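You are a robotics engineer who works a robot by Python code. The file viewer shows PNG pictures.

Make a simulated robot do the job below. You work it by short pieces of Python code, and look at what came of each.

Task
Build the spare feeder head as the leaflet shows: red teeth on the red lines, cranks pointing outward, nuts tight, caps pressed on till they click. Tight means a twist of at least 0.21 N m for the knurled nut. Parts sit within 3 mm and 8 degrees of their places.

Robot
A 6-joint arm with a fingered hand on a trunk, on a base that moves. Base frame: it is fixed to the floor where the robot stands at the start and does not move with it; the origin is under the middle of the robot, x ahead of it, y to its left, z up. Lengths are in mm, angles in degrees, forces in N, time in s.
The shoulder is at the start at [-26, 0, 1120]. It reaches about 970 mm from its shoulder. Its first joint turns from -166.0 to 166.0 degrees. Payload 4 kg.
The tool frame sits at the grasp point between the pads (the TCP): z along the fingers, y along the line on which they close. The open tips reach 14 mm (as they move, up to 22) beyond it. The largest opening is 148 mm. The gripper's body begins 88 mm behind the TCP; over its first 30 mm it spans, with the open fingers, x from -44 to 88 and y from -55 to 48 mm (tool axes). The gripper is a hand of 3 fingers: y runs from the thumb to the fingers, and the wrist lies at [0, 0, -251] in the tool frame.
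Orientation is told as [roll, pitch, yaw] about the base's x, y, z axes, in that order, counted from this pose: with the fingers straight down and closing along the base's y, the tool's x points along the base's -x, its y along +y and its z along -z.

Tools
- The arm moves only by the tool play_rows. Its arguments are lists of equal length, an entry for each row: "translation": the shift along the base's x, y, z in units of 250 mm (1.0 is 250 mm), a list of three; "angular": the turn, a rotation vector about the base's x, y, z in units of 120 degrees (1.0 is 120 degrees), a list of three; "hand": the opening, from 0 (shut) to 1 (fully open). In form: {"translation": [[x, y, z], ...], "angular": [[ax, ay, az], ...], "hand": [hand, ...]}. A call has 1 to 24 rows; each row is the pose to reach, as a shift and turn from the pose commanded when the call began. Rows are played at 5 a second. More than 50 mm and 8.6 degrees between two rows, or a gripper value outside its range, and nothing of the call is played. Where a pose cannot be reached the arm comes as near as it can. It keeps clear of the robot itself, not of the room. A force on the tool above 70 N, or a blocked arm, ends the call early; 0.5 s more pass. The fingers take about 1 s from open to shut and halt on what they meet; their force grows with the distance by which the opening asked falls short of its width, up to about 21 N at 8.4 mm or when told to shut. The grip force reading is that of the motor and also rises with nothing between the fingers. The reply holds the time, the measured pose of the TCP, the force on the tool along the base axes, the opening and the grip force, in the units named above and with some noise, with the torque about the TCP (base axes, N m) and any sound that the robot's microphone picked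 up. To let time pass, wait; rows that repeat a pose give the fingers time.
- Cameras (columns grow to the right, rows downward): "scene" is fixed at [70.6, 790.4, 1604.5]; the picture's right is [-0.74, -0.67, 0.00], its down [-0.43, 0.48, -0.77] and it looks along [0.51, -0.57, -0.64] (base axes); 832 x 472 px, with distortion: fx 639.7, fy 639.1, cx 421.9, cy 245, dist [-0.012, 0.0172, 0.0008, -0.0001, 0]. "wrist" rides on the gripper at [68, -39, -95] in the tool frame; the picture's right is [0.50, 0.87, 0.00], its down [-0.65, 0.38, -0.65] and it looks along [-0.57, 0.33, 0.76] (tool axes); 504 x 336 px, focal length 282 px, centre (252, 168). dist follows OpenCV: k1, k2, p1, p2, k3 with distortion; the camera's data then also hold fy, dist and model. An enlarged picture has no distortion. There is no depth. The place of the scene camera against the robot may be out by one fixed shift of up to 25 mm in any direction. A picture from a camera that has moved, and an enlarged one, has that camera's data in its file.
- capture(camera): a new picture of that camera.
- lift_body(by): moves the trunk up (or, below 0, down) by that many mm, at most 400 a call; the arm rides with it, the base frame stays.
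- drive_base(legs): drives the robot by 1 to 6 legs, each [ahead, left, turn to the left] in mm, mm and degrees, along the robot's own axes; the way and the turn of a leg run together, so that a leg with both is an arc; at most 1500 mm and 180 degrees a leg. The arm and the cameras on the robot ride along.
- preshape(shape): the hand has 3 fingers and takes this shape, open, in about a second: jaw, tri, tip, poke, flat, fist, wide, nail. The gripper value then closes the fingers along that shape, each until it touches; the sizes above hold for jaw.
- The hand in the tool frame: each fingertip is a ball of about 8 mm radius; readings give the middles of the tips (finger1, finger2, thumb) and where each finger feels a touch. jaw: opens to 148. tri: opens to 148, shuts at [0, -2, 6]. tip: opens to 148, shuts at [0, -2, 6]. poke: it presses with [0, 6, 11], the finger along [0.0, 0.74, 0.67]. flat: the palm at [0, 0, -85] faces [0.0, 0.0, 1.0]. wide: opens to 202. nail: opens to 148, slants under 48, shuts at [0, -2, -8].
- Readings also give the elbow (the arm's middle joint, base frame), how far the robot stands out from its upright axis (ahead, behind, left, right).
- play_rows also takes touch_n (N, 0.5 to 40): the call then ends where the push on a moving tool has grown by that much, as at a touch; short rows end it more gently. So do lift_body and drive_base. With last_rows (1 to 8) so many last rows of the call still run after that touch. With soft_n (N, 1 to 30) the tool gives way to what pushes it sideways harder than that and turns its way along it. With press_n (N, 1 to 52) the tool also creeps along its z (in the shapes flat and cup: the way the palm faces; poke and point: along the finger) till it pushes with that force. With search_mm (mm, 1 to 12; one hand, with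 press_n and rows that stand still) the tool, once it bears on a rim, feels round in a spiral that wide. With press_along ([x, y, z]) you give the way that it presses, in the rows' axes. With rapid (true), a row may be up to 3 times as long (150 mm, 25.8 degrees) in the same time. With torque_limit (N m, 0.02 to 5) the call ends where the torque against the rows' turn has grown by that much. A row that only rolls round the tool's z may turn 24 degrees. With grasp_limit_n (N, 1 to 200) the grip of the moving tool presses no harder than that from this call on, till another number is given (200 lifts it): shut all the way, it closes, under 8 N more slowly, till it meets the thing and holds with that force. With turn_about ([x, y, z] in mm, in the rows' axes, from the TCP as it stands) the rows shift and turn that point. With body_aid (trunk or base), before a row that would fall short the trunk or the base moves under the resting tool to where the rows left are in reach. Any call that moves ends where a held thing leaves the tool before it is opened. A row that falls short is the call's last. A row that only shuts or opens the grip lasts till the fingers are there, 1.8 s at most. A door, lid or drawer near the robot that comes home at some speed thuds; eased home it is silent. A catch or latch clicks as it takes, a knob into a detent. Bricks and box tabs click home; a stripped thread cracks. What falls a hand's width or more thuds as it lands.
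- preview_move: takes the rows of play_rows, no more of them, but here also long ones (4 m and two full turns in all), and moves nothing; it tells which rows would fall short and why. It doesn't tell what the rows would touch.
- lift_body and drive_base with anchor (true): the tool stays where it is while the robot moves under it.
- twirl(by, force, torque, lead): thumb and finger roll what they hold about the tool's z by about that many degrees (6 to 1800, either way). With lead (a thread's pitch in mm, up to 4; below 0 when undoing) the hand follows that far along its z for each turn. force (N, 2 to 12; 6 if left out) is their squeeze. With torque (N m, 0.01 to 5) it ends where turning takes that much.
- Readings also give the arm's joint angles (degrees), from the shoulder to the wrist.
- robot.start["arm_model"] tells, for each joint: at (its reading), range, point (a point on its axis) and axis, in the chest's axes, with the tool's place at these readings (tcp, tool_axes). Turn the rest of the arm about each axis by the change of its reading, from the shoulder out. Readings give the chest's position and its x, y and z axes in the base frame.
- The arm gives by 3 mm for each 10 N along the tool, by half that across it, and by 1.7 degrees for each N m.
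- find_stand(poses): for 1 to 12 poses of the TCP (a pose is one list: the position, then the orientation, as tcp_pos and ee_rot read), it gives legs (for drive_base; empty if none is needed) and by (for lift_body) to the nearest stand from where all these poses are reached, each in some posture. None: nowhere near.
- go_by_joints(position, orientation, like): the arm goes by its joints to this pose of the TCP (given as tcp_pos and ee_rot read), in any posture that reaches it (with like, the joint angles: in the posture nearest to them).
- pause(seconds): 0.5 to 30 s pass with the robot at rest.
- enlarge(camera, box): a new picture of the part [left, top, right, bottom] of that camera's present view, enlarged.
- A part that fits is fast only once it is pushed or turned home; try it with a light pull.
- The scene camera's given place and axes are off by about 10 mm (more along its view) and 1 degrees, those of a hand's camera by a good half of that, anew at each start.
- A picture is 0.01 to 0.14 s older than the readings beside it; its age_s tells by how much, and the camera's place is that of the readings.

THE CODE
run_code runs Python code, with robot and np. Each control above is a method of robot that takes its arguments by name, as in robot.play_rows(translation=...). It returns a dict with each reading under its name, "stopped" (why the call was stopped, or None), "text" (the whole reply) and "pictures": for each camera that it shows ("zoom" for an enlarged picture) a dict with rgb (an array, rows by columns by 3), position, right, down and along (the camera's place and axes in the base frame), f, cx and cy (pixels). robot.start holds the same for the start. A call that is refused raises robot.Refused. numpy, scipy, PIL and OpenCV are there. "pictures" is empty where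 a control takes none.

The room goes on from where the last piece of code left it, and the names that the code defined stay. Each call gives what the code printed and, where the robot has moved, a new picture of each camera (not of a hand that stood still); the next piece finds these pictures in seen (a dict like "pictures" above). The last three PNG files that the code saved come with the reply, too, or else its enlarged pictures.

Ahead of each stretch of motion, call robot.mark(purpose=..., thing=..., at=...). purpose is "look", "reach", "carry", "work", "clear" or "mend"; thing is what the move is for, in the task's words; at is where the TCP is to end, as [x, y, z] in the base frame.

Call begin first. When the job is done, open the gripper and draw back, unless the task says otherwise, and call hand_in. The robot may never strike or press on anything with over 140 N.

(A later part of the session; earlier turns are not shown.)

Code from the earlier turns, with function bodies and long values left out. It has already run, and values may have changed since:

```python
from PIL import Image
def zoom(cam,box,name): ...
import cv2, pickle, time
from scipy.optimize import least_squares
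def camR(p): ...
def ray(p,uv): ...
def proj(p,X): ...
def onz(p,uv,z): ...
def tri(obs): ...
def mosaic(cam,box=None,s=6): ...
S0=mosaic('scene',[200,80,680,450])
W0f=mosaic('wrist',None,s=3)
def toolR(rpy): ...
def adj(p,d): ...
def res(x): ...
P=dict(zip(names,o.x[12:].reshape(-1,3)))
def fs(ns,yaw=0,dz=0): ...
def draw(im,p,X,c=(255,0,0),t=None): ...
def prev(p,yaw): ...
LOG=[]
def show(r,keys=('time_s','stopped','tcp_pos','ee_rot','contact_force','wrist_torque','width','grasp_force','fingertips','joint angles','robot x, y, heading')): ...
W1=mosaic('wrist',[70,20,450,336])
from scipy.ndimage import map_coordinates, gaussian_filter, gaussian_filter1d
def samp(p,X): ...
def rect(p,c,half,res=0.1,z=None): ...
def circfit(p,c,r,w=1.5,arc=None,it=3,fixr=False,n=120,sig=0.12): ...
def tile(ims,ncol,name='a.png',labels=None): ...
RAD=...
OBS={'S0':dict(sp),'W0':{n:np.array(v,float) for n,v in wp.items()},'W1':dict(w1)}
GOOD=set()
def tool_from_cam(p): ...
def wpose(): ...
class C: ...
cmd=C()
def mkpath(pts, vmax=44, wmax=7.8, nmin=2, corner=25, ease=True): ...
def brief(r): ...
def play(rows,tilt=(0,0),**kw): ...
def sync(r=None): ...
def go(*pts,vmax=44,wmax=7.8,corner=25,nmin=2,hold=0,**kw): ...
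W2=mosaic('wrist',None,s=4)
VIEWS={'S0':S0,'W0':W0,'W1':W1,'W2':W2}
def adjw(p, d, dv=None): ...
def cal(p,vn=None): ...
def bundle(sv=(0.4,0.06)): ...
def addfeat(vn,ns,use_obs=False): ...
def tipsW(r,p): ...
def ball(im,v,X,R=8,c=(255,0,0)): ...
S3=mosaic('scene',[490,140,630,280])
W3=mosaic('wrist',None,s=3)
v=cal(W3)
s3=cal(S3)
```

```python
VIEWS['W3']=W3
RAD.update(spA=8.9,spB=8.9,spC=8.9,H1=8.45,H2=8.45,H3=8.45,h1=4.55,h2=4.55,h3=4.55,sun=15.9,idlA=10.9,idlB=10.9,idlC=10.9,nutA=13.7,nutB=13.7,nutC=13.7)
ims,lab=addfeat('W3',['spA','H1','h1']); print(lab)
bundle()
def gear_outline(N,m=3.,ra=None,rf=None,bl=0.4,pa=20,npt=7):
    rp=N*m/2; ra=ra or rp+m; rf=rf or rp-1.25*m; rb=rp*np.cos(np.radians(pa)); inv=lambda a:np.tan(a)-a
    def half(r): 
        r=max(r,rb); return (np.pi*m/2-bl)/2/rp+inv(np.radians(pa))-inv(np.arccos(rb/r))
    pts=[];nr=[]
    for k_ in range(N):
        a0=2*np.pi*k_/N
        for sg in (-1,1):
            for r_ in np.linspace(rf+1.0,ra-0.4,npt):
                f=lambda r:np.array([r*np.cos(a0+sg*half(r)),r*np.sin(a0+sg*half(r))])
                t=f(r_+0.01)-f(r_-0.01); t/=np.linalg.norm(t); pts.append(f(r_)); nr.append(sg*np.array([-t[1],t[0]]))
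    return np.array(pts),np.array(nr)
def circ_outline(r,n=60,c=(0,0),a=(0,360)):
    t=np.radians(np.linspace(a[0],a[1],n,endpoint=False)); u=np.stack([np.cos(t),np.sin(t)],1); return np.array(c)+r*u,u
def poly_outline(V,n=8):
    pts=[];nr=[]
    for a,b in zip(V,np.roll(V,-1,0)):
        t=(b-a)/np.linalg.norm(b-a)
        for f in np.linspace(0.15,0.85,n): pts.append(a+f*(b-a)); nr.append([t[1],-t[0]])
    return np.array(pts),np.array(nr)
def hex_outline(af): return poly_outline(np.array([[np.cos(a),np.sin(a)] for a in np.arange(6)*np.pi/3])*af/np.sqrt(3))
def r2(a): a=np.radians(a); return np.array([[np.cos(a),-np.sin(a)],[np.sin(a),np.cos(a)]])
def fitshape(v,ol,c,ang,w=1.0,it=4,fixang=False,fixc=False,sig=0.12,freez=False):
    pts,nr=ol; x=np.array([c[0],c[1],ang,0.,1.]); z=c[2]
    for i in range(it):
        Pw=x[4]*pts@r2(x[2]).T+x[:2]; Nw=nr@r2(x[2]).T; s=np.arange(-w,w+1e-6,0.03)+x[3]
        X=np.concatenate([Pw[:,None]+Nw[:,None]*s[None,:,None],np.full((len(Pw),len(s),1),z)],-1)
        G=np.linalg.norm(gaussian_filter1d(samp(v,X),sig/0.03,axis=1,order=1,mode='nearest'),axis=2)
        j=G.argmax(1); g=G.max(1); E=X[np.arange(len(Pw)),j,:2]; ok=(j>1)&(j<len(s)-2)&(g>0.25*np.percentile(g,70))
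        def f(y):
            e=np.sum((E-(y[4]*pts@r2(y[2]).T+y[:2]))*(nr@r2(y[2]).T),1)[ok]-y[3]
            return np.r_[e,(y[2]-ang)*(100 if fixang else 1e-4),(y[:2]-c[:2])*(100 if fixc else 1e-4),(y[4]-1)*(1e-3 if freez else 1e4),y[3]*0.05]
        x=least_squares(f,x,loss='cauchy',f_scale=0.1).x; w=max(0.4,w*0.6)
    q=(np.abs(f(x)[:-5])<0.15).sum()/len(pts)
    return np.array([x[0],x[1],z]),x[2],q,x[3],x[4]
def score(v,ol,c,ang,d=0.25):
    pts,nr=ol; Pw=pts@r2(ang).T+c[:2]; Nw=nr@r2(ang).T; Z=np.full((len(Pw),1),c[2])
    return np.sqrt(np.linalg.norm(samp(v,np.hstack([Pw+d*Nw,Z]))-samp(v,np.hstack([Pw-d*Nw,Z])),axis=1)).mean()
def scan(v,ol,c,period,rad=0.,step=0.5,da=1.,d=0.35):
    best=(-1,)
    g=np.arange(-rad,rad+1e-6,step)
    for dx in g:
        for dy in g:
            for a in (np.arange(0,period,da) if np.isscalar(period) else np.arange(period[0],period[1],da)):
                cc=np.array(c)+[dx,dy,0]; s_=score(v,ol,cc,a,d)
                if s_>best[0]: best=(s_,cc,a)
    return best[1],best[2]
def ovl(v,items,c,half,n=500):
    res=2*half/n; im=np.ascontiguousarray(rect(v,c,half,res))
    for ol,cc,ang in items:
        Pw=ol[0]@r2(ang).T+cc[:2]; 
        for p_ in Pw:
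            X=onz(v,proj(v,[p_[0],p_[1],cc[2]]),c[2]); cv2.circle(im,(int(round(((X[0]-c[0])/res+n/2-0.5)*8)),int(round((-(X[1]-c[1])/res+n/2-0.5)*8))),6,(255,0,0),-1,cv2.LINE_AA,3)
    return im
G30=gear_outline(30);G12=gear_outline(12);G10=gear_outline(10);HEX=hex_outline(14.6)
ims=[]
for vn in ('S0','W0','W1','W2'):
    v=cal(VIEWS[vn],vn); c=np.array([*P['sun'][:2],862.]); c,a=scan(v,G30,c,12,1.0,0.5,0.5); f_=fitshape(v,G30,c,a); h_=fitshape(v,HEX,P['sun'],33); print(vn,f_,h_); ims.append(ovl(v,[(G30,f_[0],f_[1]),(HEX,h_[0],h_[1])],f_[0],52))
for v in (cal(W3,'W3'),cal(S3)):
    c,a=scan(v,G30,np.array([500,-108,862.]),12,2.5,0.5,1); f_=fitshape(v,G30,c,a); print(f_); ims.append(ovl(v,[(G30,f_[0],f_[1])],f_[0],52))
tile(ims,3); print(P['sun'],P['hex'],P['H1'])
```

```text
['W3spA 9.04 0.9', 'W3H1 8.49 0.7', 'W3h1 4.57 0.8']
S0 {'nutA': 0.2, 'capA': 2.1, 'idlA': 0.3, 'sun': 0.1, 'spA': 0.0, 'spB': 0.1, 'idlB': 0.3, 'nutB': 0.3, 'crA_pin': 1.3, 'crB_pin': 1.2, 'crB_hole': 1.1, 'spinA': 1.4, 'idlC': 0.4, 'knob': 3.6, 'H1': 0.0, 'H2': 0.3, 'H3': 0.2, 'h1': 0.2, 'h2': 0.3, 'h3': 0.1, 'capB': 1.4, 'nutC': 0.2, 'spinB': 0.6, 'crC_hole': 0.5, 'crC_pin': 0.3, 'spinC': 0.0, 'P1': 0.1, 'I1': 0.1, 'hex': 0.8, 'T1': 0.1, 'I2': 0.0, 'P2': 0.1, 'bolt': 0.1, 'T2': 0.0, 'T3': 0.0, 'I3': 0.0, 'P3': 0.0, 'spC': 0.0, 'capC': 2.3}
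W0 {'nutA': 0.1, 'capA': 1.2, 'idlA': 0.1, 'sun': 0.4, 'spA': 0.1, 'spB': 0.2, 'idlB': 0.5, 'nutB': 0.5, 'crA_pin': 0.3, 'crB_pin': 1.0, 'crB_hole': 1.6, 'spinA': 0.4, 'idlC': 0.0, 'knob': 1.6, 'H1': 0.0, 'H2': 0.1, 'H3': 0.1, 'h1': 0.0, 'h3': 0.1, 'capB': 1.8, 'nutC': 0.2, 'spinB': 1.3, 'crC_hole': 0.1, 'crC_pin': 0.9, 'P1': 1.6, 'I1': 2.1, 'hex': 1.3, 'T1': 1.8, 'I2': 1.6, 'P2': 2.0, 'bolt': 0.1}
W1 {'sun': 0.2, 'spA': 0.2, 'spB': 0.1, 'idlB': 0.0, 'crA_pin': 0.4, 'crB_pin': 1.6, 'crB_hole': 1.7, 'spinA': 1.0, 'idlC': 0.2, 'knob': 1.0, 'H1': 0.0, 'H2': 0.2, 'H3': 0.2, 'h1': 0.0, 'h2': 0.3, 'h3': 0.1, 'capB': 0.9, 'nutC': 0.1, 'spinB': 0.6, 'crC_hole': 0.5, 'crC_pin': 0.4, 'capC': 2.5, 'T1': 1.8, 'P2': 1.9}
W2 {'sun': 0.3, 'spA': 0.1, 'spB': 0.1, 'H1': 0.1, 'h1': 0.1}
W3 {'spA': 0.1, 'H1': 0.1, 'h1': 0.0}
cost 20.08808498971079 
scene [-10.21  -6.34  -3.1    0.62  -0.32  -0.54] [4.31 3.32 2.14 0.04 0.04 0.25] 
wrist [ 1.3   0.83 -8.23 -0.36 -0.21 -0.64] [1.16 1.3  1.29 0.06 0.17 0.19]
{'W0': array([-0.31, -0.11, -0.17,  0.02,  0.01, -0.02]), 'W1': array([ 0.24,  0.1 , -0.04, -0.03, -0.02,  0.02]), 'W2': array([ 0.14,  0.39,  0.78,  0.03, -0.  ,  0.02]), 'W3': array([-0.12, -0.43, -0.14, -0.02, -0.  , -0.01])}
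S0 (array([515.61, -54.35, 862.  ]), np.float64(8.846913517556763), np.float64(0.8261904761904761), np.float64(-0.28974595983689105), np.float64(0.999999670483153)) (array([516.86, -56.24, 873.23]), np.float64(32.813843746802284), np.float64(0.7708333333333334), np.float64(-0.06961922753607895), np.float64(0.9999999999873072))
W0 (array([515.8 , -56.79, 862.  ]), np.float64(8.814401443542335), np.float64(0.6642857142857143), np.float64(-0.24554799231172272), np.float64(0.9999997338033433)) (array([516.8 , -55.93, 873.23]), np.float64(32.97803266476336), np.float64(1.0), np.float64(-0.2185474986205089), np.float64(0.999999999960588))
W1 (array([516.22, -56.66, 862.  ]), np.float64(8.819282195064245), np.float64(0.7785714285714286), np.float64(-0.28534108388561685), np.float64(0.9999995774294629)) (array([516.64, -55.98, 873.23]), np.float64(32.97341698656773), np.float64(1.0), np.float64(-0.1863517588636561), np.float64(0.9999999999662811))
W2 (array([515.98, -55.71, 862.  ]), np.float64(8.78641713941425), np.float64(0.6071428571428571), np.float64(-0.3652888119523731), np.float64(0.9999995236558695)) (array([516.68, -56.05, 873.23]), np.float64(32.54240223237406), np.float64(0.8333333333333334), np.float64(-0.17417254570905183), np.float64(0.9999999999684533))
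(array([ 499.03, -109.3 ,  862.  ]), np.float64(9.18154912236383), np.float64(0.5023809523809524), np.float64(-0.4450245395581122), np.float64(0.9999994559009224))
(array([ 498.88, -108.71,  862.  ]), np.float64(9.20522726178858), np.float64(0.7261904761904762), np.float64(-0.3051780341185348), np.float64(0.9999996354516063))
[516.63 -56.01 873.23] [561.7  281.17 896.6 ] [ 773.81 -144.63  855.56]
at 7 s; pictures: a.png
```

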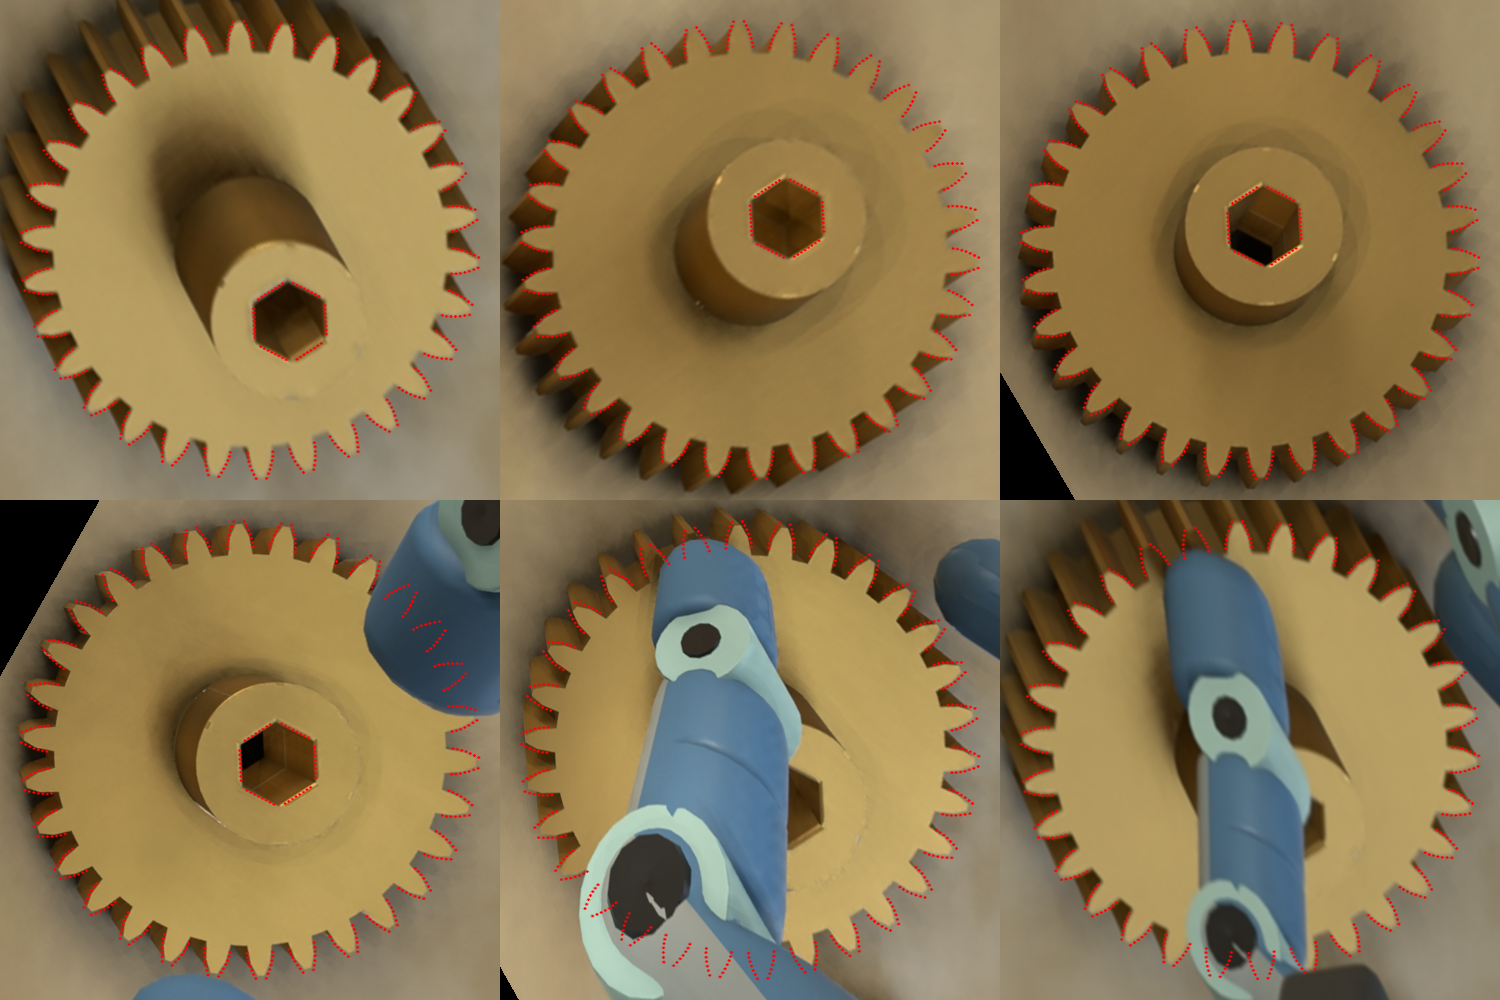

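```python
P['sun0']=P['sun'].copy()
for v_ in OBS:
    if 'sun' in OBS[v_]: OBS[v_]['sun0']=OBS[v_].pop('sun'); 
    if (v_,'sun') in GOOD: GOOD.add((v_,'sun0'))
P['sun']=np.array([499.7,-110.5,873.2]); s=P['sun']
robot.mark(purpose='mend',thing='big gear',at=[499.7,-110.5,876.5])
r=go((cmd.p[0],cmd.p[1],902,-60,0.34),(s[0],s[1],902,-60,0.34),(s[0],s[1],877,-60,0.34),vmax=22,corner=9)
print(sync())
def look(s=3,box=None):
    w=mosaic('wrist',box,s=s); return w
W=look(); v=cal(W)
c,rr,q=circfit(v,s,15.9,w=2); print(c,rr,q,fitshape(v,HEX,c,33))
Image.fromarray(W['rgb']).save('a.png')
```

```text
t 9.2 tcp [499.0, -110.0, 876.7] [0.1, 0.2, -60.2] F [0.3, -0.3, 0.3] M [0.02, 0.01, -0.02] w 49.3 g 0.1 tips [[29.2, 17.1, 5.5], [-29.8, 17.1, 5.9], [-0.1, -32.8, 5.9]] | joints allow a turn about the tool's z of: [230.0, -110.0]
(array([ 498.57, -110.52,  877.92]), array([  0.15,   0.23, -60.33]))
[ 499.66 -111.3   873.2 ] 16.10483725522941 0.65 (array([ 499.66, -111.35,  873.2 ]), np.float64(33.38554068561708), np.float64(0.9166666666666666), np.float64(-0.07628942069678396), np.float64(0.9999999999860975))
at 9 s; pictures: scene, wrist, a.png
```

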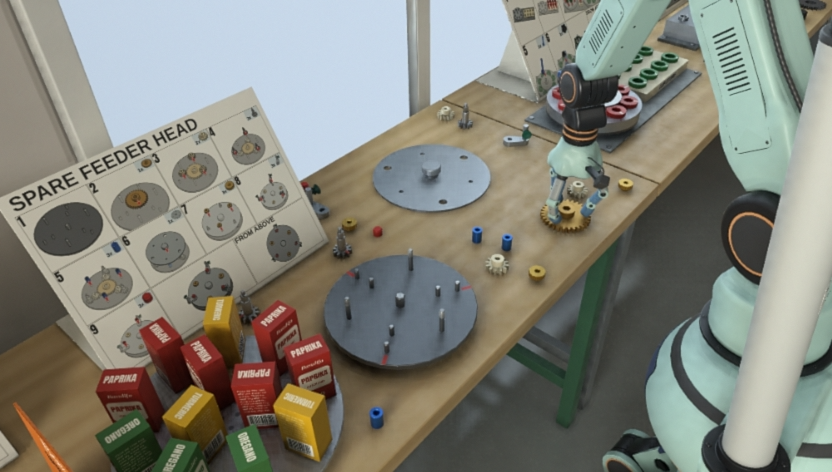

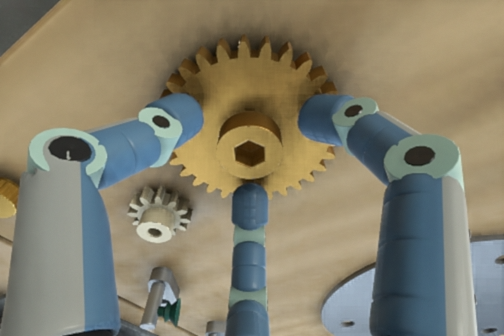

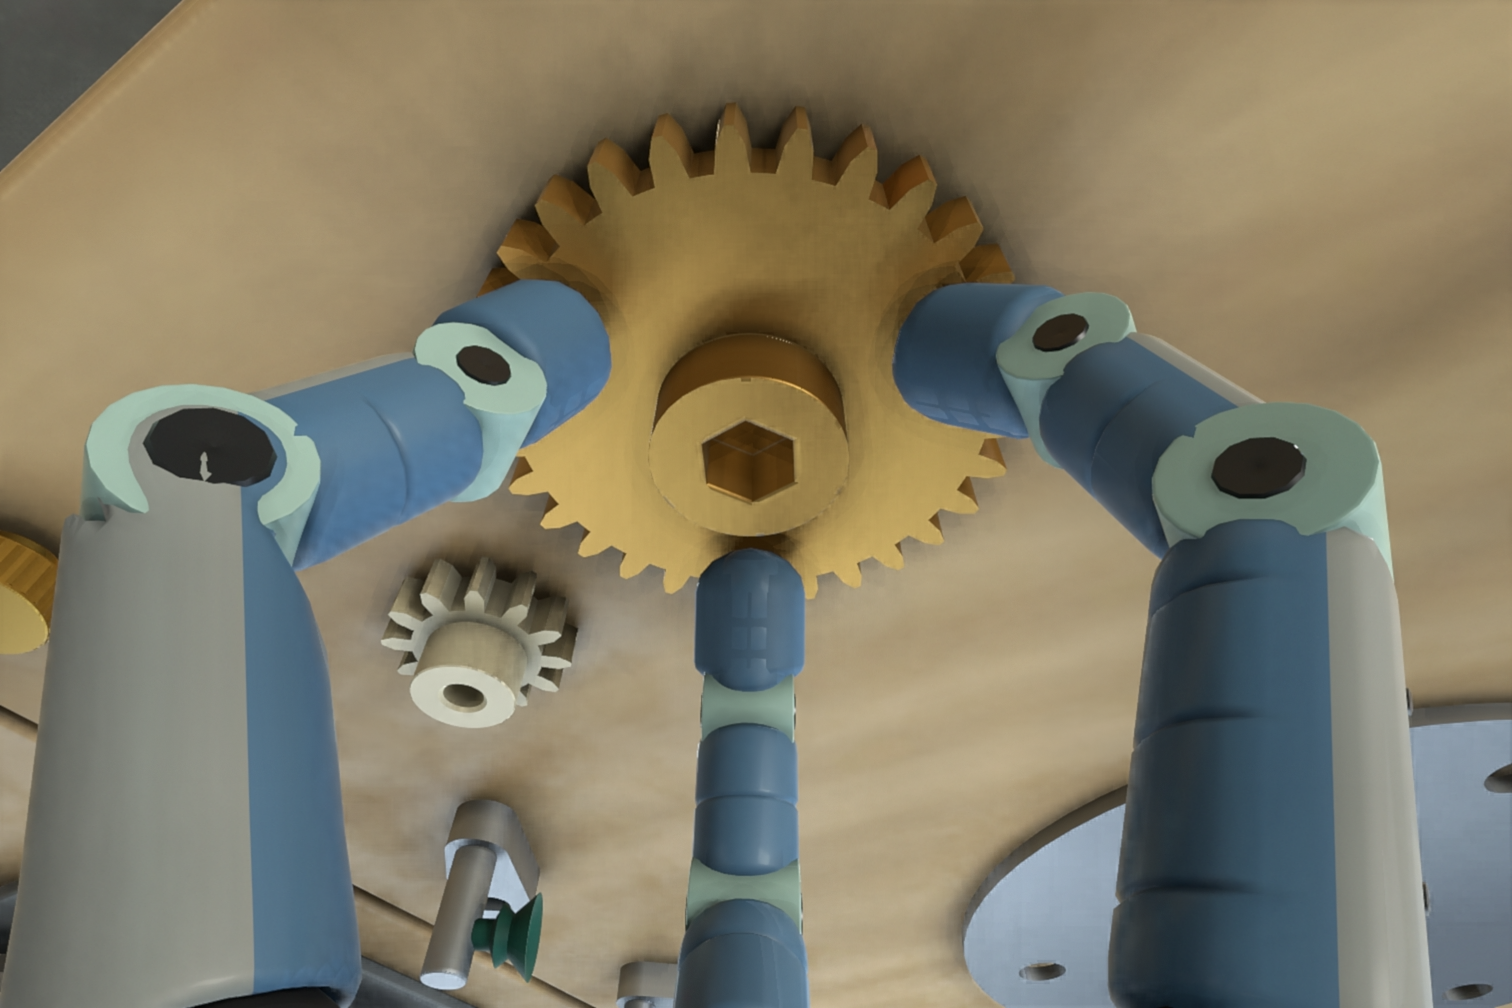

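```python
robot.mark(purpose='reach',thing='big gear',at=[499.5,-111,876])
p=cmd.p+[0.6,-0.4,-1.5]
r=play([(*p,cmd.yaw,0.25),(*p,cmd.yaw,0.0)],grasp_limit_n=15)
W=look(4,[170,60,340,220]); v=cal(W); tp,e=tool_from_cam(W)
c,rr,q=circfit(v,s,15.9,w=2); print(tp,e,c,rr,q,fitshape(v,HEX,c,33))
Image.fromarray(W['rgb']).save('a.png')
```

```text
t 10.5 tcp [498.2, -111.0, 874.8] [0.0, 0.2, -60.2] F [-1.0, -0.4, 1.7] M [-0.03, 0.06, -0.01] w 25.9 g 10.5 tips [[19.0, 11.3, 6.4], [-19.0, 10.7, 6.4], [0.1, -20.6, 6.5]] | touch: [[13.9, 8.1, 5.9], [-13.8, 8.2, 5.8], [0.2, -16.5, 7.8]] ; joints allow a turn about the tool's z of: [230.0, -110.0]
[ 498.82 -112.54  874.7 ] [ -0.06   0.22 -60.27] [ 498.14 -112.13  873.2 ] 15.797583980060798 0.5666666666666667 (array([ 498.12, -112.17,  873.2 ]), np.float64(33.138216849580125), np.float64(0.8541666666666666), np.float64(-0.20797078677491804), np.float64(0.9999999999624555))
at 10 s; pictures: scene, wrist, a.png
```

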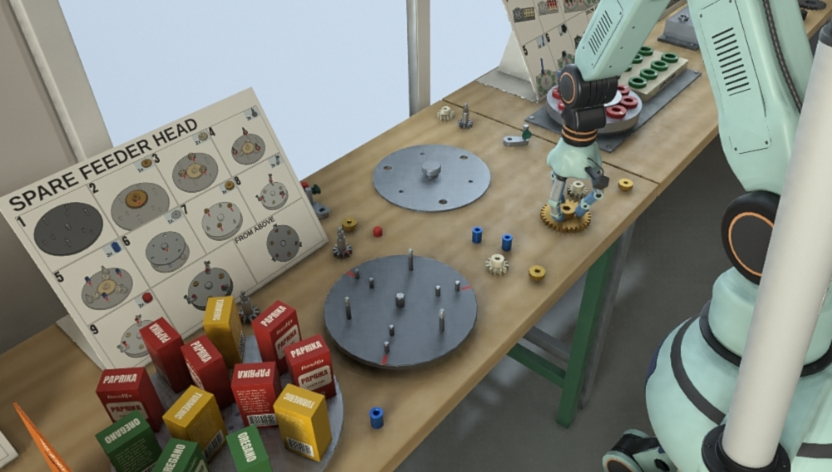

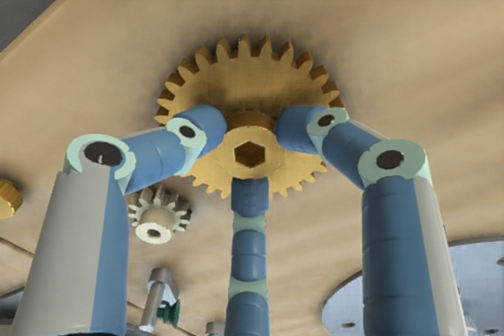

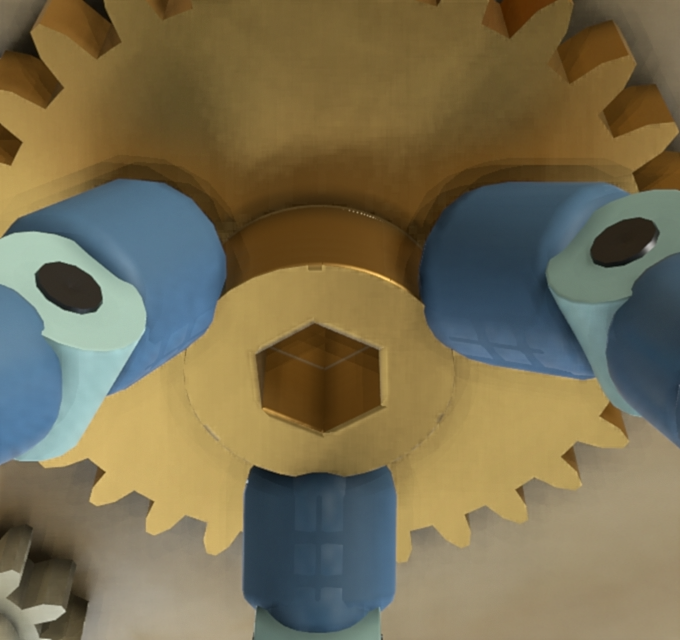

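```python
def basefit():
    ns=['P1','P2','P3','I1','I2','I3','T1','T2','T3']; A={'P1':240,'P2':0,'P3':120,'I1':240,'I2':0,'I3':120,'T1':300,'T2':60,'T3':180}
    def mdl(x,n): 
        rr={'P':x[3],'I':x[4],'T':x[5]}[n[0]]; a=np.radians(A[n]+x[2]); return np.array([x[0]+rr*np.cos(a),x[1]+rr*np.sin(a)])
    o_=least_squares(lambda x:np.concatenate([mdl(x,n)-P[n][:2] for n in ns]),[561,281,1,96,63,84]); print(o_.x,np.abs(o_.fun).max()); return o_.x
BX=basefit(); hx=BX[:2]
robot.mark(purpose='carry',thing='big gear',at=[hx[0],hx[1],897])
cmd.p=np.array([498.5,-111.5,874.8]); cmd.yaw=-60.25
yw=-60.25+(60+BX[2]-33.15)
r=go((498.5,-111.5,935,-60.25,0),(545,170,972,yw-3,0),(hx[0],hx[1],972,yw,0),(hx[0],hx[1],925,yw,0),corner=30)
W=look(4); S=mosaic('scene',[320,220,490,370])
Image.fromarray(W['rgb']).save('a.png');Image.fromarray(S['rgb']).save('b.png'); print(tool_from_cam(W))
```

```text
[561.52 281.09   1.01  96.2   63.05  83.67] 0.12142673772473245
t 13.6 tcp [561.0, 279.4, 923.9] [0.0, 0.1, -32.2] F [-0.4, 0.5, -4.4] M [0.0, 0.0, 0.0] w 25.1 g 15.2 tips [[19.0, 11.3, 6.4], [-18.2, 10.3, 5.8], [-0.2, -19.9, 6.2]] | touch: [[13.9, 8.0, 5.9], [-12.5, 8.8, 6.2], [0.2, -14.5, 5.2]] ; joints allow a turn about the tool's z of: [190.0, -140.0]
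(array([562.56, 279.99, 924.53]), array([  0.11,   0.04, -32.25]))
at 14 s; pictures: scene, wrist, b.png
```

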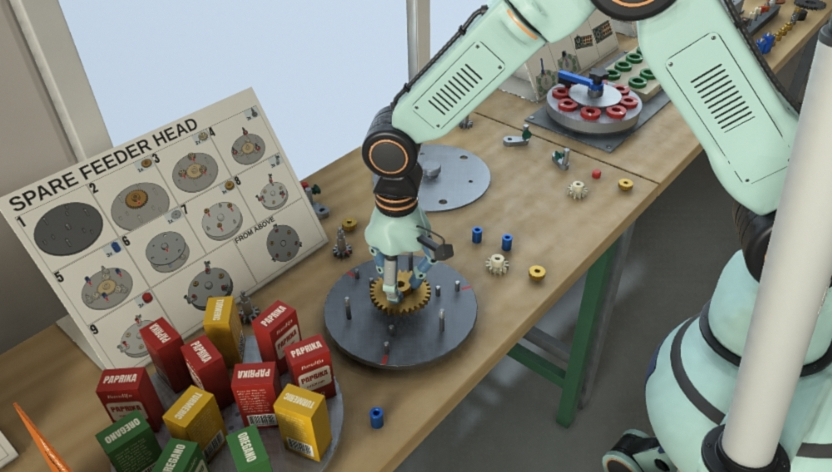

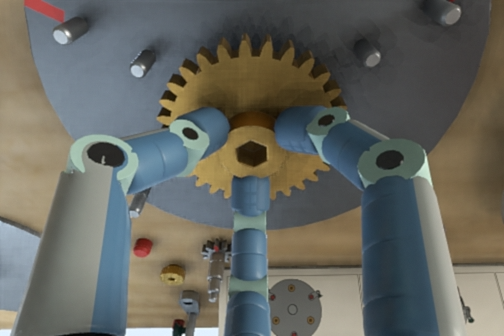

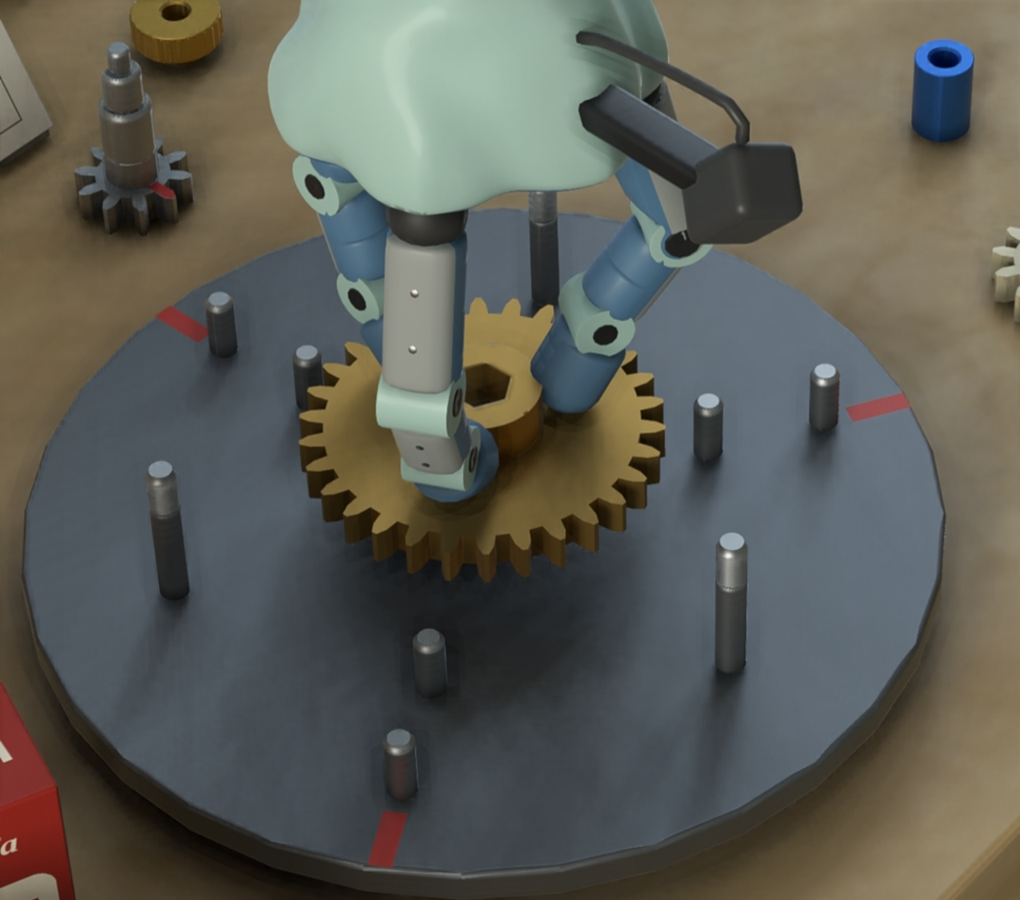

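```python
for n in ['P1','P2','P3','I1','I2','I3']: RAD[n]=2.8
for n in ['T1','T2','T3']: RAD[n]=2.97
def findcirc(v,c,r,rad=2.0,d=0.2):
    ol=circ_outline(r,40); c,_=scan(v,ol,c,1,rad,0.25,d=d); return circfit(v,c,r,w=0.5)
def pnp(W,ns,sp_=0.8,sa=0.08,rad=2.0,qmin=0.55,verbose=True):
    v=cal(W); obs=[]; ims=[];lab=[]
    for n in ns:
        uv=proj(v,P[n]); h,w=W['rgb'].shape[:2]
        if not(5<uv[0]<w-5 and 5<uv[1]<h-5): continue
        c,rr,q=findcirc(v,P[n],RAD[n],rad)
        ims.append(ovl(v,[(circ_outline(rr,30),c,0)],c,RAD[n]*1.8,160)); lab.append(f'{n} {rr:.2f} {q:.1f}')
        if q>=qmin and abs(rr-RAD[n])<0.2: obs.append((n,proj(v,c)))
    f=lambda d:np.r_[np.concatenate([(onz(adj(v,d),uv,P[n][2])-P[n])[:2]/0.08 for n,uv in obs]+[np.zeros(0)]),d[:3]/sp_,d[3:]/sa]
    o_=least_squares(f,np.zeros(6),loss='soft_l1')
    if verbose: print('pnp',[n for n,_ in obs],o_.x,'res',np.abs(o_.fun[:-6]*0.08).max() if obs else None)
    q=adj(v,o_.x); q['dbg']=(ims,lab); q['d']=o_.x; return q
def tri2(pairs):
    return tri([(v,proj(v,c)) for v,c in pairs])
v=pnp(W,['P1','I1','I3','P3']); sv=cal(S)
for n in ['P1','I1','I3','P3','T2','T3']: print(n,findcirc(sv,P[n],RAD[n],1.0)[0]-P[n])
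tp=tool_from_cam(W)[0]+v['d'][:3]
out=[];ims=[]
for vv in (v,sv):
    c,a=scan(vv,G30,np.array([tp[0],tp[1],tp[2]-14.3]),12,2,0.5,1); f_=fitshape(vv,G30,c,a); print(f_); out.append((vv,f_[0])); ims.append(ovl(vv,[(G30,f_[0],f_[1])],f_[0],52))
print('disc',tri2(out)); Xd=tri2(out)[0]
h_=fitshape(v,HEX,Xd+[0,0,12.7],1.0); print('hex',h_,'target',hx,BX[2],'tool',tp)
tile(ims+v['dbg'][0],3,labels=['','']+v['dbg'][1])
```

```text
pnp ['P1', 'I1'] [-0.08 -1.43 -1.3  -0.01  0.01  0.  ] res 0.04064749073222629
P1 [-0.03 -0.    0.  ]
I1 [-0.03 -0.02  0.  ]
I3 [-0.06  0.08  0.  ]
P3 [-0.05  0.09  0.  ]
T2 [0.01 0.   0.  ]
T3 [-0.   -0.04  0.  ]
(array([561.41, 279.65, 908.92]), np.float64(2.142221267609652), np.float64(0.4714285714285714), np.float64(-0.4172552948027713), np.float64(0.9999996153204267))
(array([560.83, 280.91, 908.92]), np.float64(2.248196016477539), np.float64(0.6571428571428571), np.float64(-0.32404405372387085), np.float64(0.9999995107710088))
disc (array([562.33, 279.6 , 907.24]), [np.float64(0.22460445527140308), np.float64(0.2246044552715093)])
hex (array([562.82, 279.55, 919.94]), np.float64(2.1679018344011776), np.float64(0.8541666666666666), np.float64(-0.13156949884613675), np.float64(0.9999999999760852)) target [561.52 281.09] 1.011180220306926 tool [562.47 278.56 923.22]
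at 14 s; pictures: a.png
```

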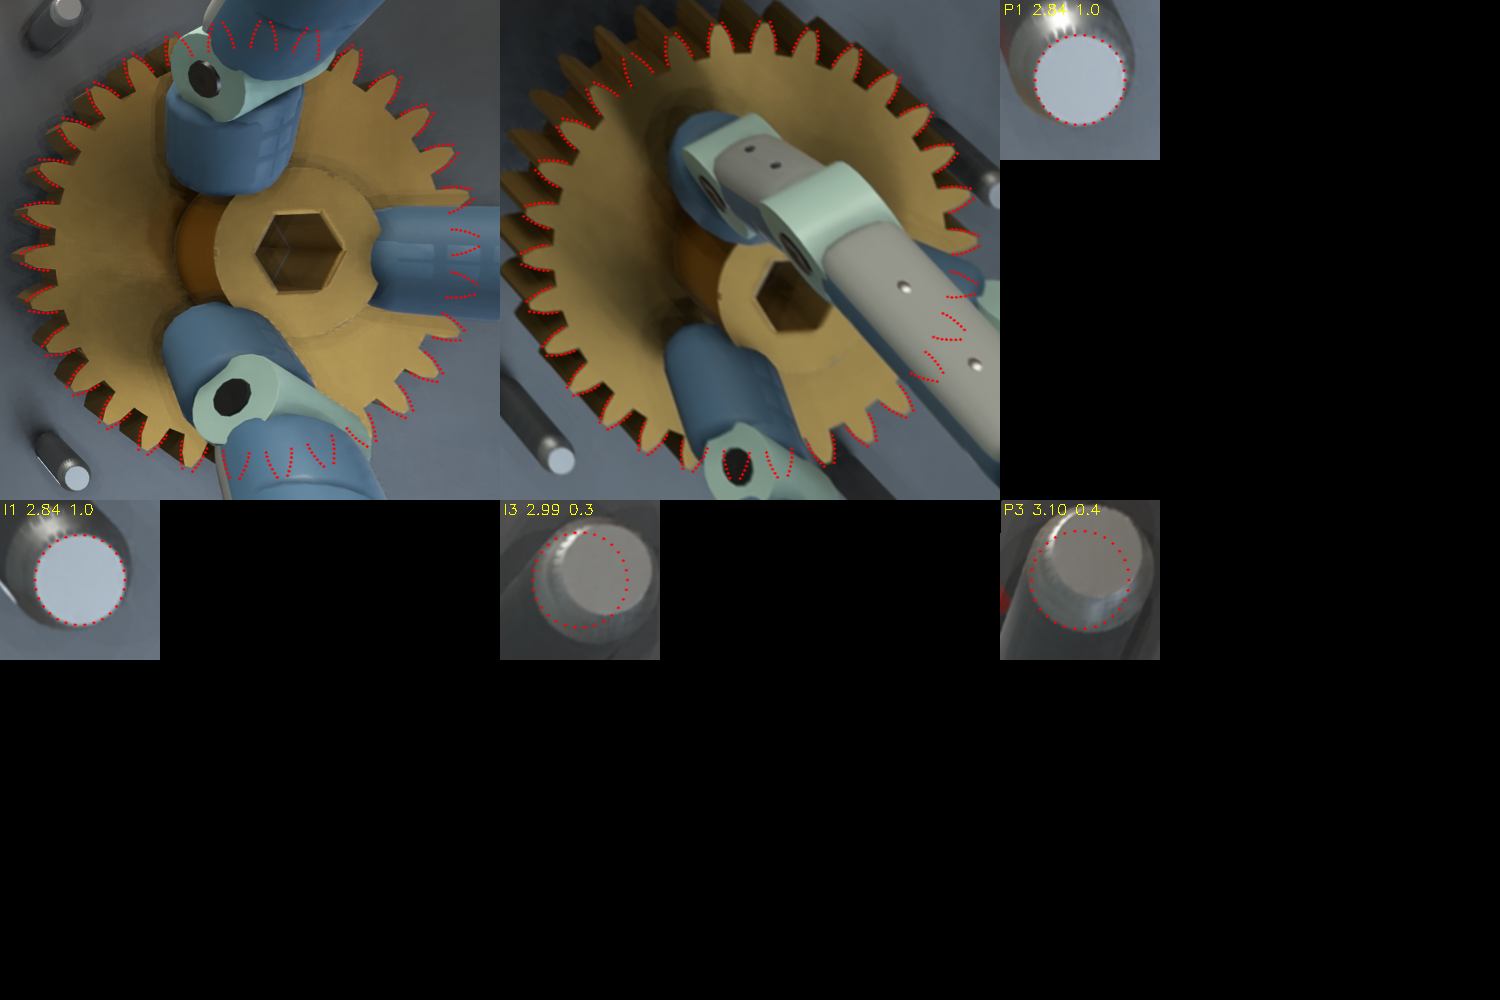

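```python
def score_min(v,ol,c,d=0.15):
    pts,nr=ol; Pw=pts+c[:2]; Z=np.full((len(Pw),1),c[2])
    g=np.linalg.norm(samp(v,np.hstack([Pw+d*nr,Z]))-samp(v,np.hstack([Pw-d*nr,Z])),axis=1); return np.log(g+1.5).mean()
def findcirc(v,c,r,rad=2.5,d=0.18,step=0.2):
    pts,nr=circ_outline(r,48); g=np.arange(-rad,rad+1e-6,step); DX,DY=np.meshgrid(g,g); O=np.stack([DX.ravel(),DY.ravel()],1)+c[:2]
    def S_(s): 
        Q=O[:,None,:]+(pts+s*nr)[None]; return samp(v,np.concatenate([Q,np.full(Q.shape[:2]+(1,),c[2])],-1))
    sc=np.log(np.linalg.norm(S_(d)-S_(-d),axis=2)+1.5).mean(1); b=O[sc.argmax()]
    return circfit(v,[b[0],b[1],c[2]],r,w=0.4,sig=0.07)
v=pnp(W,['P1','I1','I3','P3'],rad=3)
tp=tool_from_cam(W)[0]+v['d'][:3]
out=[]
for vv in (v,sv):
    f_=fitshape(vv,G30,np.array([562.3,279.6,907.4]),2.2); print(f_); out.append((vv,f_[0]))
print('disc',tri2(out)); Xd=tri2(out)[0]
h_=fitshape(v,HEX,Xd+[0,0,12.7],2.0); print('hex',h_,'target',hx,BX[2],'tool',tp)
h2=fitshape(cal(S0),hex_outline(10.8),P['hex'],1.0,w=0.8); print('post',h2)
tile(v['dbg'][0]+[ovl(cal(S0),[(hex_outline(10.8),h2[0],h2[1])],h2[0],10,300)],5,labels=v['dbg'][1]+[''])
```

```text
pnp ['P1', 'I1', 'I3', 'P3'] [ 0.09 -1.64 -2.08 -0.09  0.    0.03] res 0.04072563693222264
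(array([562.13, 279.29, 907.4 ]), np.float64(2.1913226937478627), np.float64(0.5761904761904761), np.float64(-0.3514762796314446), np.float64(0.9999995712104414))
(array([561.93, 279.8 , 907.4 ]), np.float64(2.2468804154814648), np.float64(0.669047619047619), np.float64(-0.29472656637471895), np.float64(0.9999995625909375))
disc (array([562.53, 279.27, 906.7 ]), [np.float64(0.07865722908349201), np.float64(0.07865722908359257)])
hex (array([562.82, 279.24, 919.4 ]), np.float64(2.2741990104755154), np.float64(0.8541666666666666), np.float64(-0.14912460909489833), np.float64(0.9999999999729356)) target [561.52 281.09] 1.011180220306926 tool [562.65 278.35 922.45]
post (array([561.94, 280.85, 896.6 ]), np.float64(0.7444729597264856), np.float64(0.9791666666666666), np.float64(0.040131074336093565), np.float64(1.0000000000054046))
at 14 s; pictures: a.png
```

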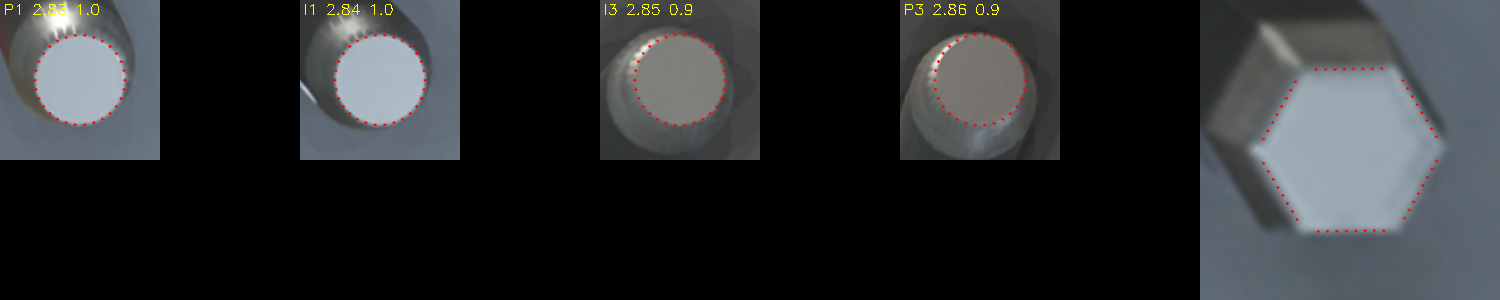

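```python
p0=cmd.p+[-0.9,1.75,0]; yw=cmd.yaw-1.2
rows=[(*p0,yw,0)]+[(p0[0],p0[1],p0[2]-d,yw,0) for d in (1.5,3,5,8,12,16,20,23,26,28)]
r=play(rows,touch_n=9)
print(p0,cmd.p)
```

```text
t 16.4 tcp [561.4, 283.0, 901.7] [0.0, 0.0, -33.3] F [-2.5, -2.3, -1.6] M [-0.03, 0.03, -0.05] w 25.3 g 15.3 tips [[18.7, 10.1, 4.3], [-17.8, 10.0, 6.3], [-0.2, -19.9, 6.2]] | touch: [[15.5, 8.4, 4.8], [-13.1, 8.3, 6.4], [0.5, -16.1, 5.8]] ; joints allow a turn about the tool's z of: [190.0, -150.0] ; stopped in row 11: the force on the tool changed by as much as was asked; the commanded pose now lies on the row's line, as far along as the tool got
[560.62 282.84 925.  ] [561.13 282.72 902.02]
at 16 s; pictures: scene, wrist
```

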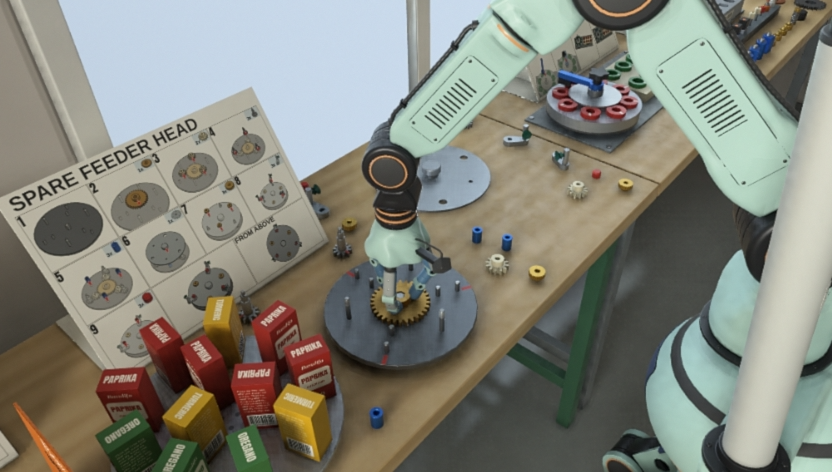

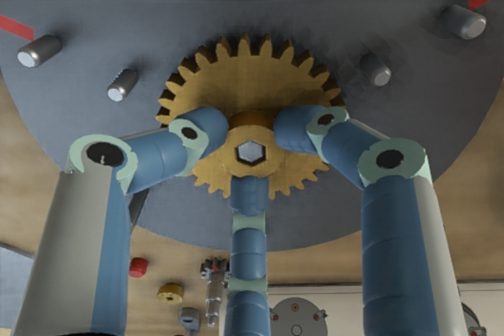

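```python
W=look(4); S=mosaic('scene',[320,220,490,370]); v=pnp(W,['P1','I1','I3','P3'],rad=3); sv=cal(S)
out=[]
for vv in (v,sv):
    c,a=scan(vv,G30,np.array([*hx,884.5]),(-2,4),1.5,0.5,1);f_=fitshape(vv,G30,c,a); print(f_); out.append((vv,f_[0]))
print('disc',tri2(out))
# base top height from the red lines
for nm,vv in (('W',v),('S',sv)): pass
ims=[rect(vv,[hx[0]+108*np.cos(np.radians(a)),hx[1]+108*np.sin(np.radians(a)),875],16,0.1) for a in (241,121) for vv in (v,sv)]
tile(ims,4,'a.png')
# idlers
ims=[]
for n in ('idlA','idlB','idlC'):
    out=[]
    for vn in ('S0','W0','W1'):
        if n=='idlA' and vn=='W1': continue
        vv=cal(VIEWS[vn],vn); c,a=scan(vv,G12,np.array([*P[n][:2],862.]),30,1.5,0.5,1.5); f_=fitshape(vv,G12,c,a); out.append((vv,f_[0])); print(n,vn,f_[:4]); ims.append(ovl(vv,[(G12,f_[0],f_[1])],f_[0],25,400))
    print(n,tri2(out),P[n])
tile(ims,4,'b.png')
```

```text
pnp ['P1', 'I1', 'I3', 'P3'] [ 1.14 -1.93 -0.85 -0.07 -0.01  0.02] res 0.03812429712024823
(array([562.56, 281.19, 884.5 ]), np.float64(1.0364170291842418), np.float64(0.6761904761904762), np.float64(-0.1466321796306676), np.float64(1.0000002321947146))
(array([562.6, 280.3, 884.5]), np.float64(1.0336826874232934), np.float64(0.7619047619047619), np.float64(-0.24094645726011057), np.float64(0.9999996797359322))
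disc (array([561.64, 281.26, 885.85]), [np.float64(0.017307857169022365), np.float64(0.017307857169080045)])
idlA S0 (array([ 524.29, -193.23,  862.  ]), np.float64(19.676404259272367), np.float64(0.6666666666666666), np.float64(-0.2085512661990651))
idlA W0 (array([ 524.47, -195.68,  862.  ]), np.float64(19.81844390872383), np.float64(0.8392857142857143), np.float64(-0.2010262570592381))
idlA (array([ 525.39, -195.43,  860.36]), [np.float64(0.05541186431860184), np.float64(0.05541186431861885)]) [ 525.41 -195.27  872.25]
idlB S0 (array([513.32,  89.25, 862.  ]), np.float64(27.218227623559258), np.float64(0.7678571428571429), np.float64(-0.23475533998085577))
idlB W0 (array([513.57,  86.75, 862.  ]), np.float64(27.0688291206618), np.float64(0.7023809523809523), np.float64(-0.15000649034070493))
idlB W1 (array([513.98,  86.89, 862.  ]), np.float64(27.124596615378355), np.float64(0.7619047619047619), np.float64(-0.19142182961586937))
idlB (array([514.28,  87.89, 860.6 ]), [np.float64(0.08190118803380465), np.float64(0.0832655835681417), np.float64(0.004277955654045705)]) [514.33  87.96 872.27]
idlC S0 (array([ 920.91, -260.83,  862.  ]), np.float64(2.1401182902924676), np.float64(0.7321428571428571), np.float64(-0.2142668360659013))
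idlC W0 (array([ 919.98, -262.84,  862.  ]), np.float64(1.8065977235742479), np.float64(0.5654761904761905), np.float64(-0.1266472924268206))
idlC W1 (array([ 920.61, -262.47,  862.  ]), np.float64(2.137812111156128), np.float64(0.625), np.float64(-0.17632610578716112))
idlC (array([ 922.45, -262.76,  860.51]), [np.float64(0.12905068008847606), np.float64(0.12210504692019171), np.float64(0.11820971511042166)]) [ 922.49 -262.58  872.28]
at 16 s; pictures: a.png, b.png
```

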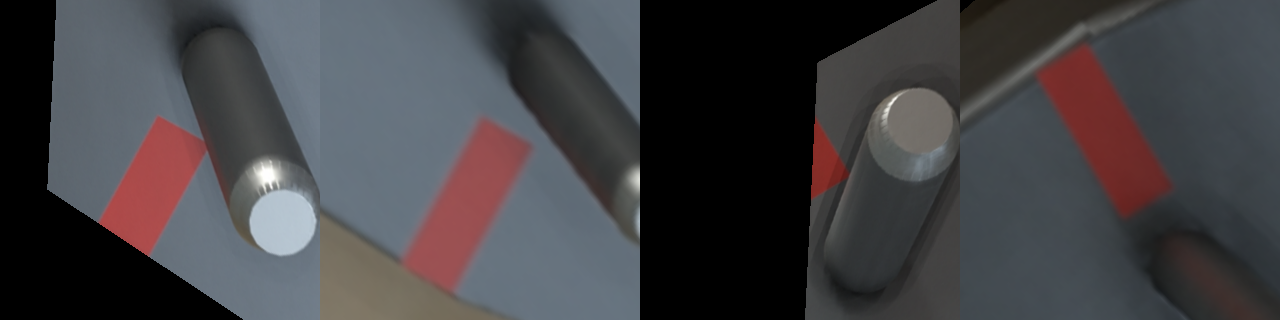

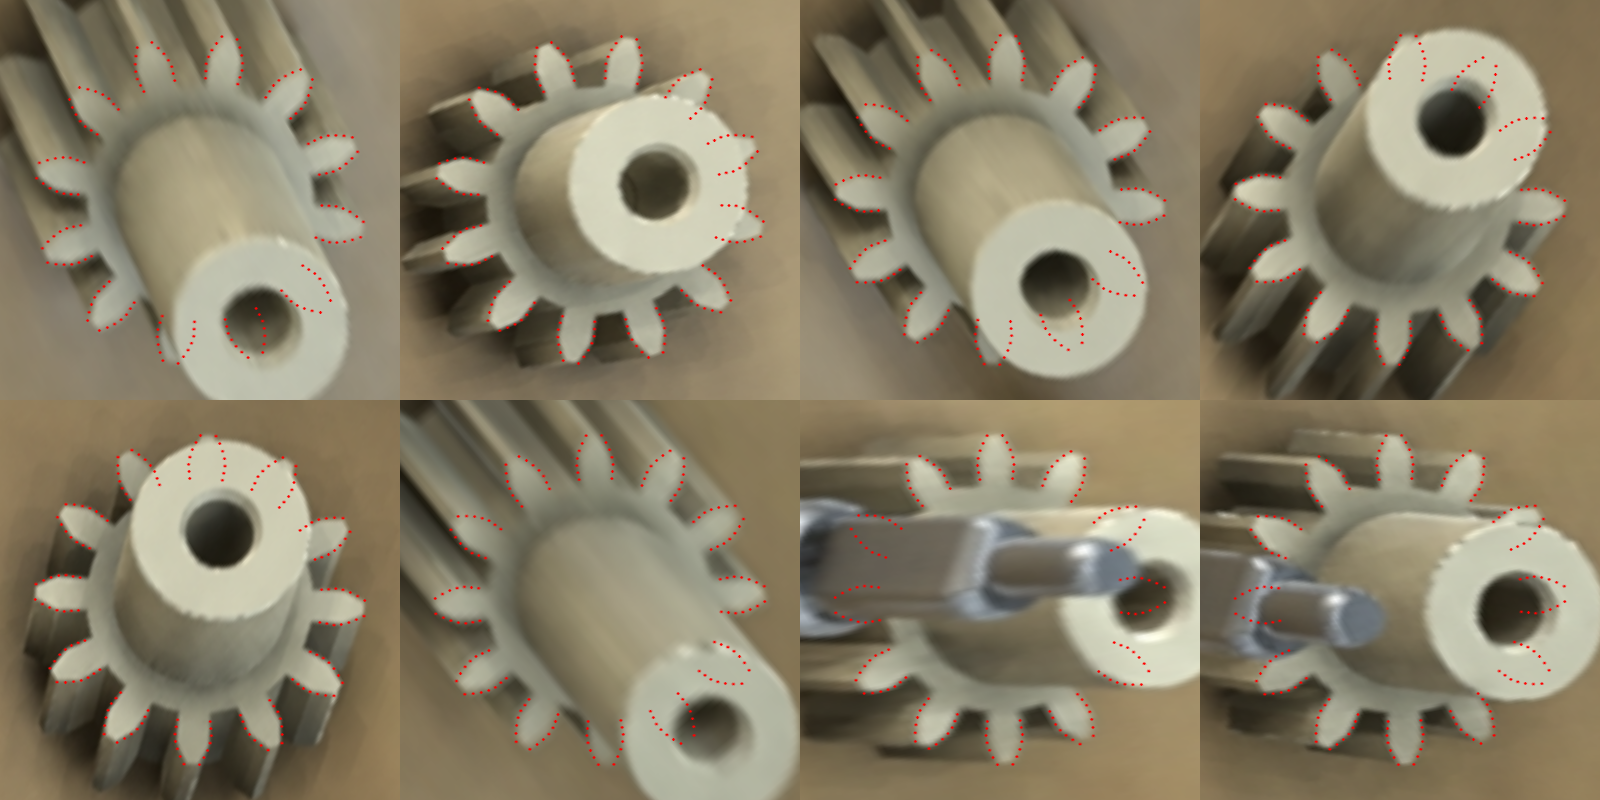

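```python
def fing(Wm,uvs,s,off=10):
    v=cal(Wm); tp,e=tool_from_cam(Wm); Rt=toolR(e); out=[]
    for uv in uvs:
        o_,d=ray(v,np.array(uv)*s); o_=Rt.T@(o_-tp); d=Rt.T@d; X=o_+d*(off-o_[0])/d[0]; out.append((round(-X[1],1),round(-X[2],1)))
    return out
print('148',fing(W0f,[(140,218),(90,438)],1)); print('54',fing(W2,[(155,121),(59,148)],4)); print('43',fing(W3,[(504,373),(235,449)],1)); print('25',fing(W,[(188,133),(104,153)],4))
ZT=850.5; ZB=875.9; A0=BX[2]; hx=np.array([561.6,281.15])
robot.mark(purpose='clear',thing='big gear',at=[561,282,950])
p=cmd.p.copy(); yw=cmd.yaw
r=play([(*p,yw,0.28)])
robot.mark(purpose='reach',thing='small cream gear',at=[514.3,88,876])
s=P['idlB']
r=go((p[0],p[1],952,yw,0.28),(s[0],s[1],952,yw,0.28),(s[0],s[1],897,yw,0.28),corner=25)
W=look(4); v=pnp(W,['spA','spB','nutB']); c,rr,q=findcirc(v,s,10.9); print(c,rr,q,tool_from_cam(W)[0]+v['d'][:3])
```

```text
148 [(np.float64(77.9), np.float64(17.6)), (np.float64(66.4), np.float64(47.5))]
54 [(np.float64(43.7), np.float64(17.4)), (np.float64(61.3), np.float64(44.8))]
43 [(np.float64(39.3), np.float64(16.0)), (np.float64(57.4), np.float64(42.9))]
25 [(np.float64(31.7), np.float64(15.7)), (np.float64(51.8), np.float64(40.6))]
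t 18.5 tcp [561.2, 282.8, 902.0] [0.1, 0.0, -33.2] F [-0.4, 0.6, 0.6] M [-0.01, 0.0, -0.02] w 43.8 g 0.1 tips [[24.5, 14.8, 5.5], [-24.8, 14.3, 6.1], [0.3, -29.0, 6.4]] | mean force: [-0.1, 0.0, -0.85] ; joints allow a turn about the tool's z of: [190.0, -150.0]
t 20.7 tcp [515.9, 89.0, 894.2] [0.1, 0.0, -33.2] F [-0.4, -0.2, -0.5] M [-0.02, 0.02, 0.01] w 43.9 g 0.1 tips [[24.5, 14.8, 5.5], [-25.1, 15.5, 4.9], [0.3, -29.0, 6.4]] | joints allow a turn about the tool's z of: [220.0, -120.0]
pnp ['spB'] [-0.15 -0.49 -0.05 -0.01  0.   -0.01] res 0.004209436239740683
[514.41  87.7  872.27] 10.950224820038986 0.775 [516.7   87.8  894.54]
at 21 s; pictures: scene, wrist, 343_zoom.png, 344_zoom.png, 345_zoom.png
```

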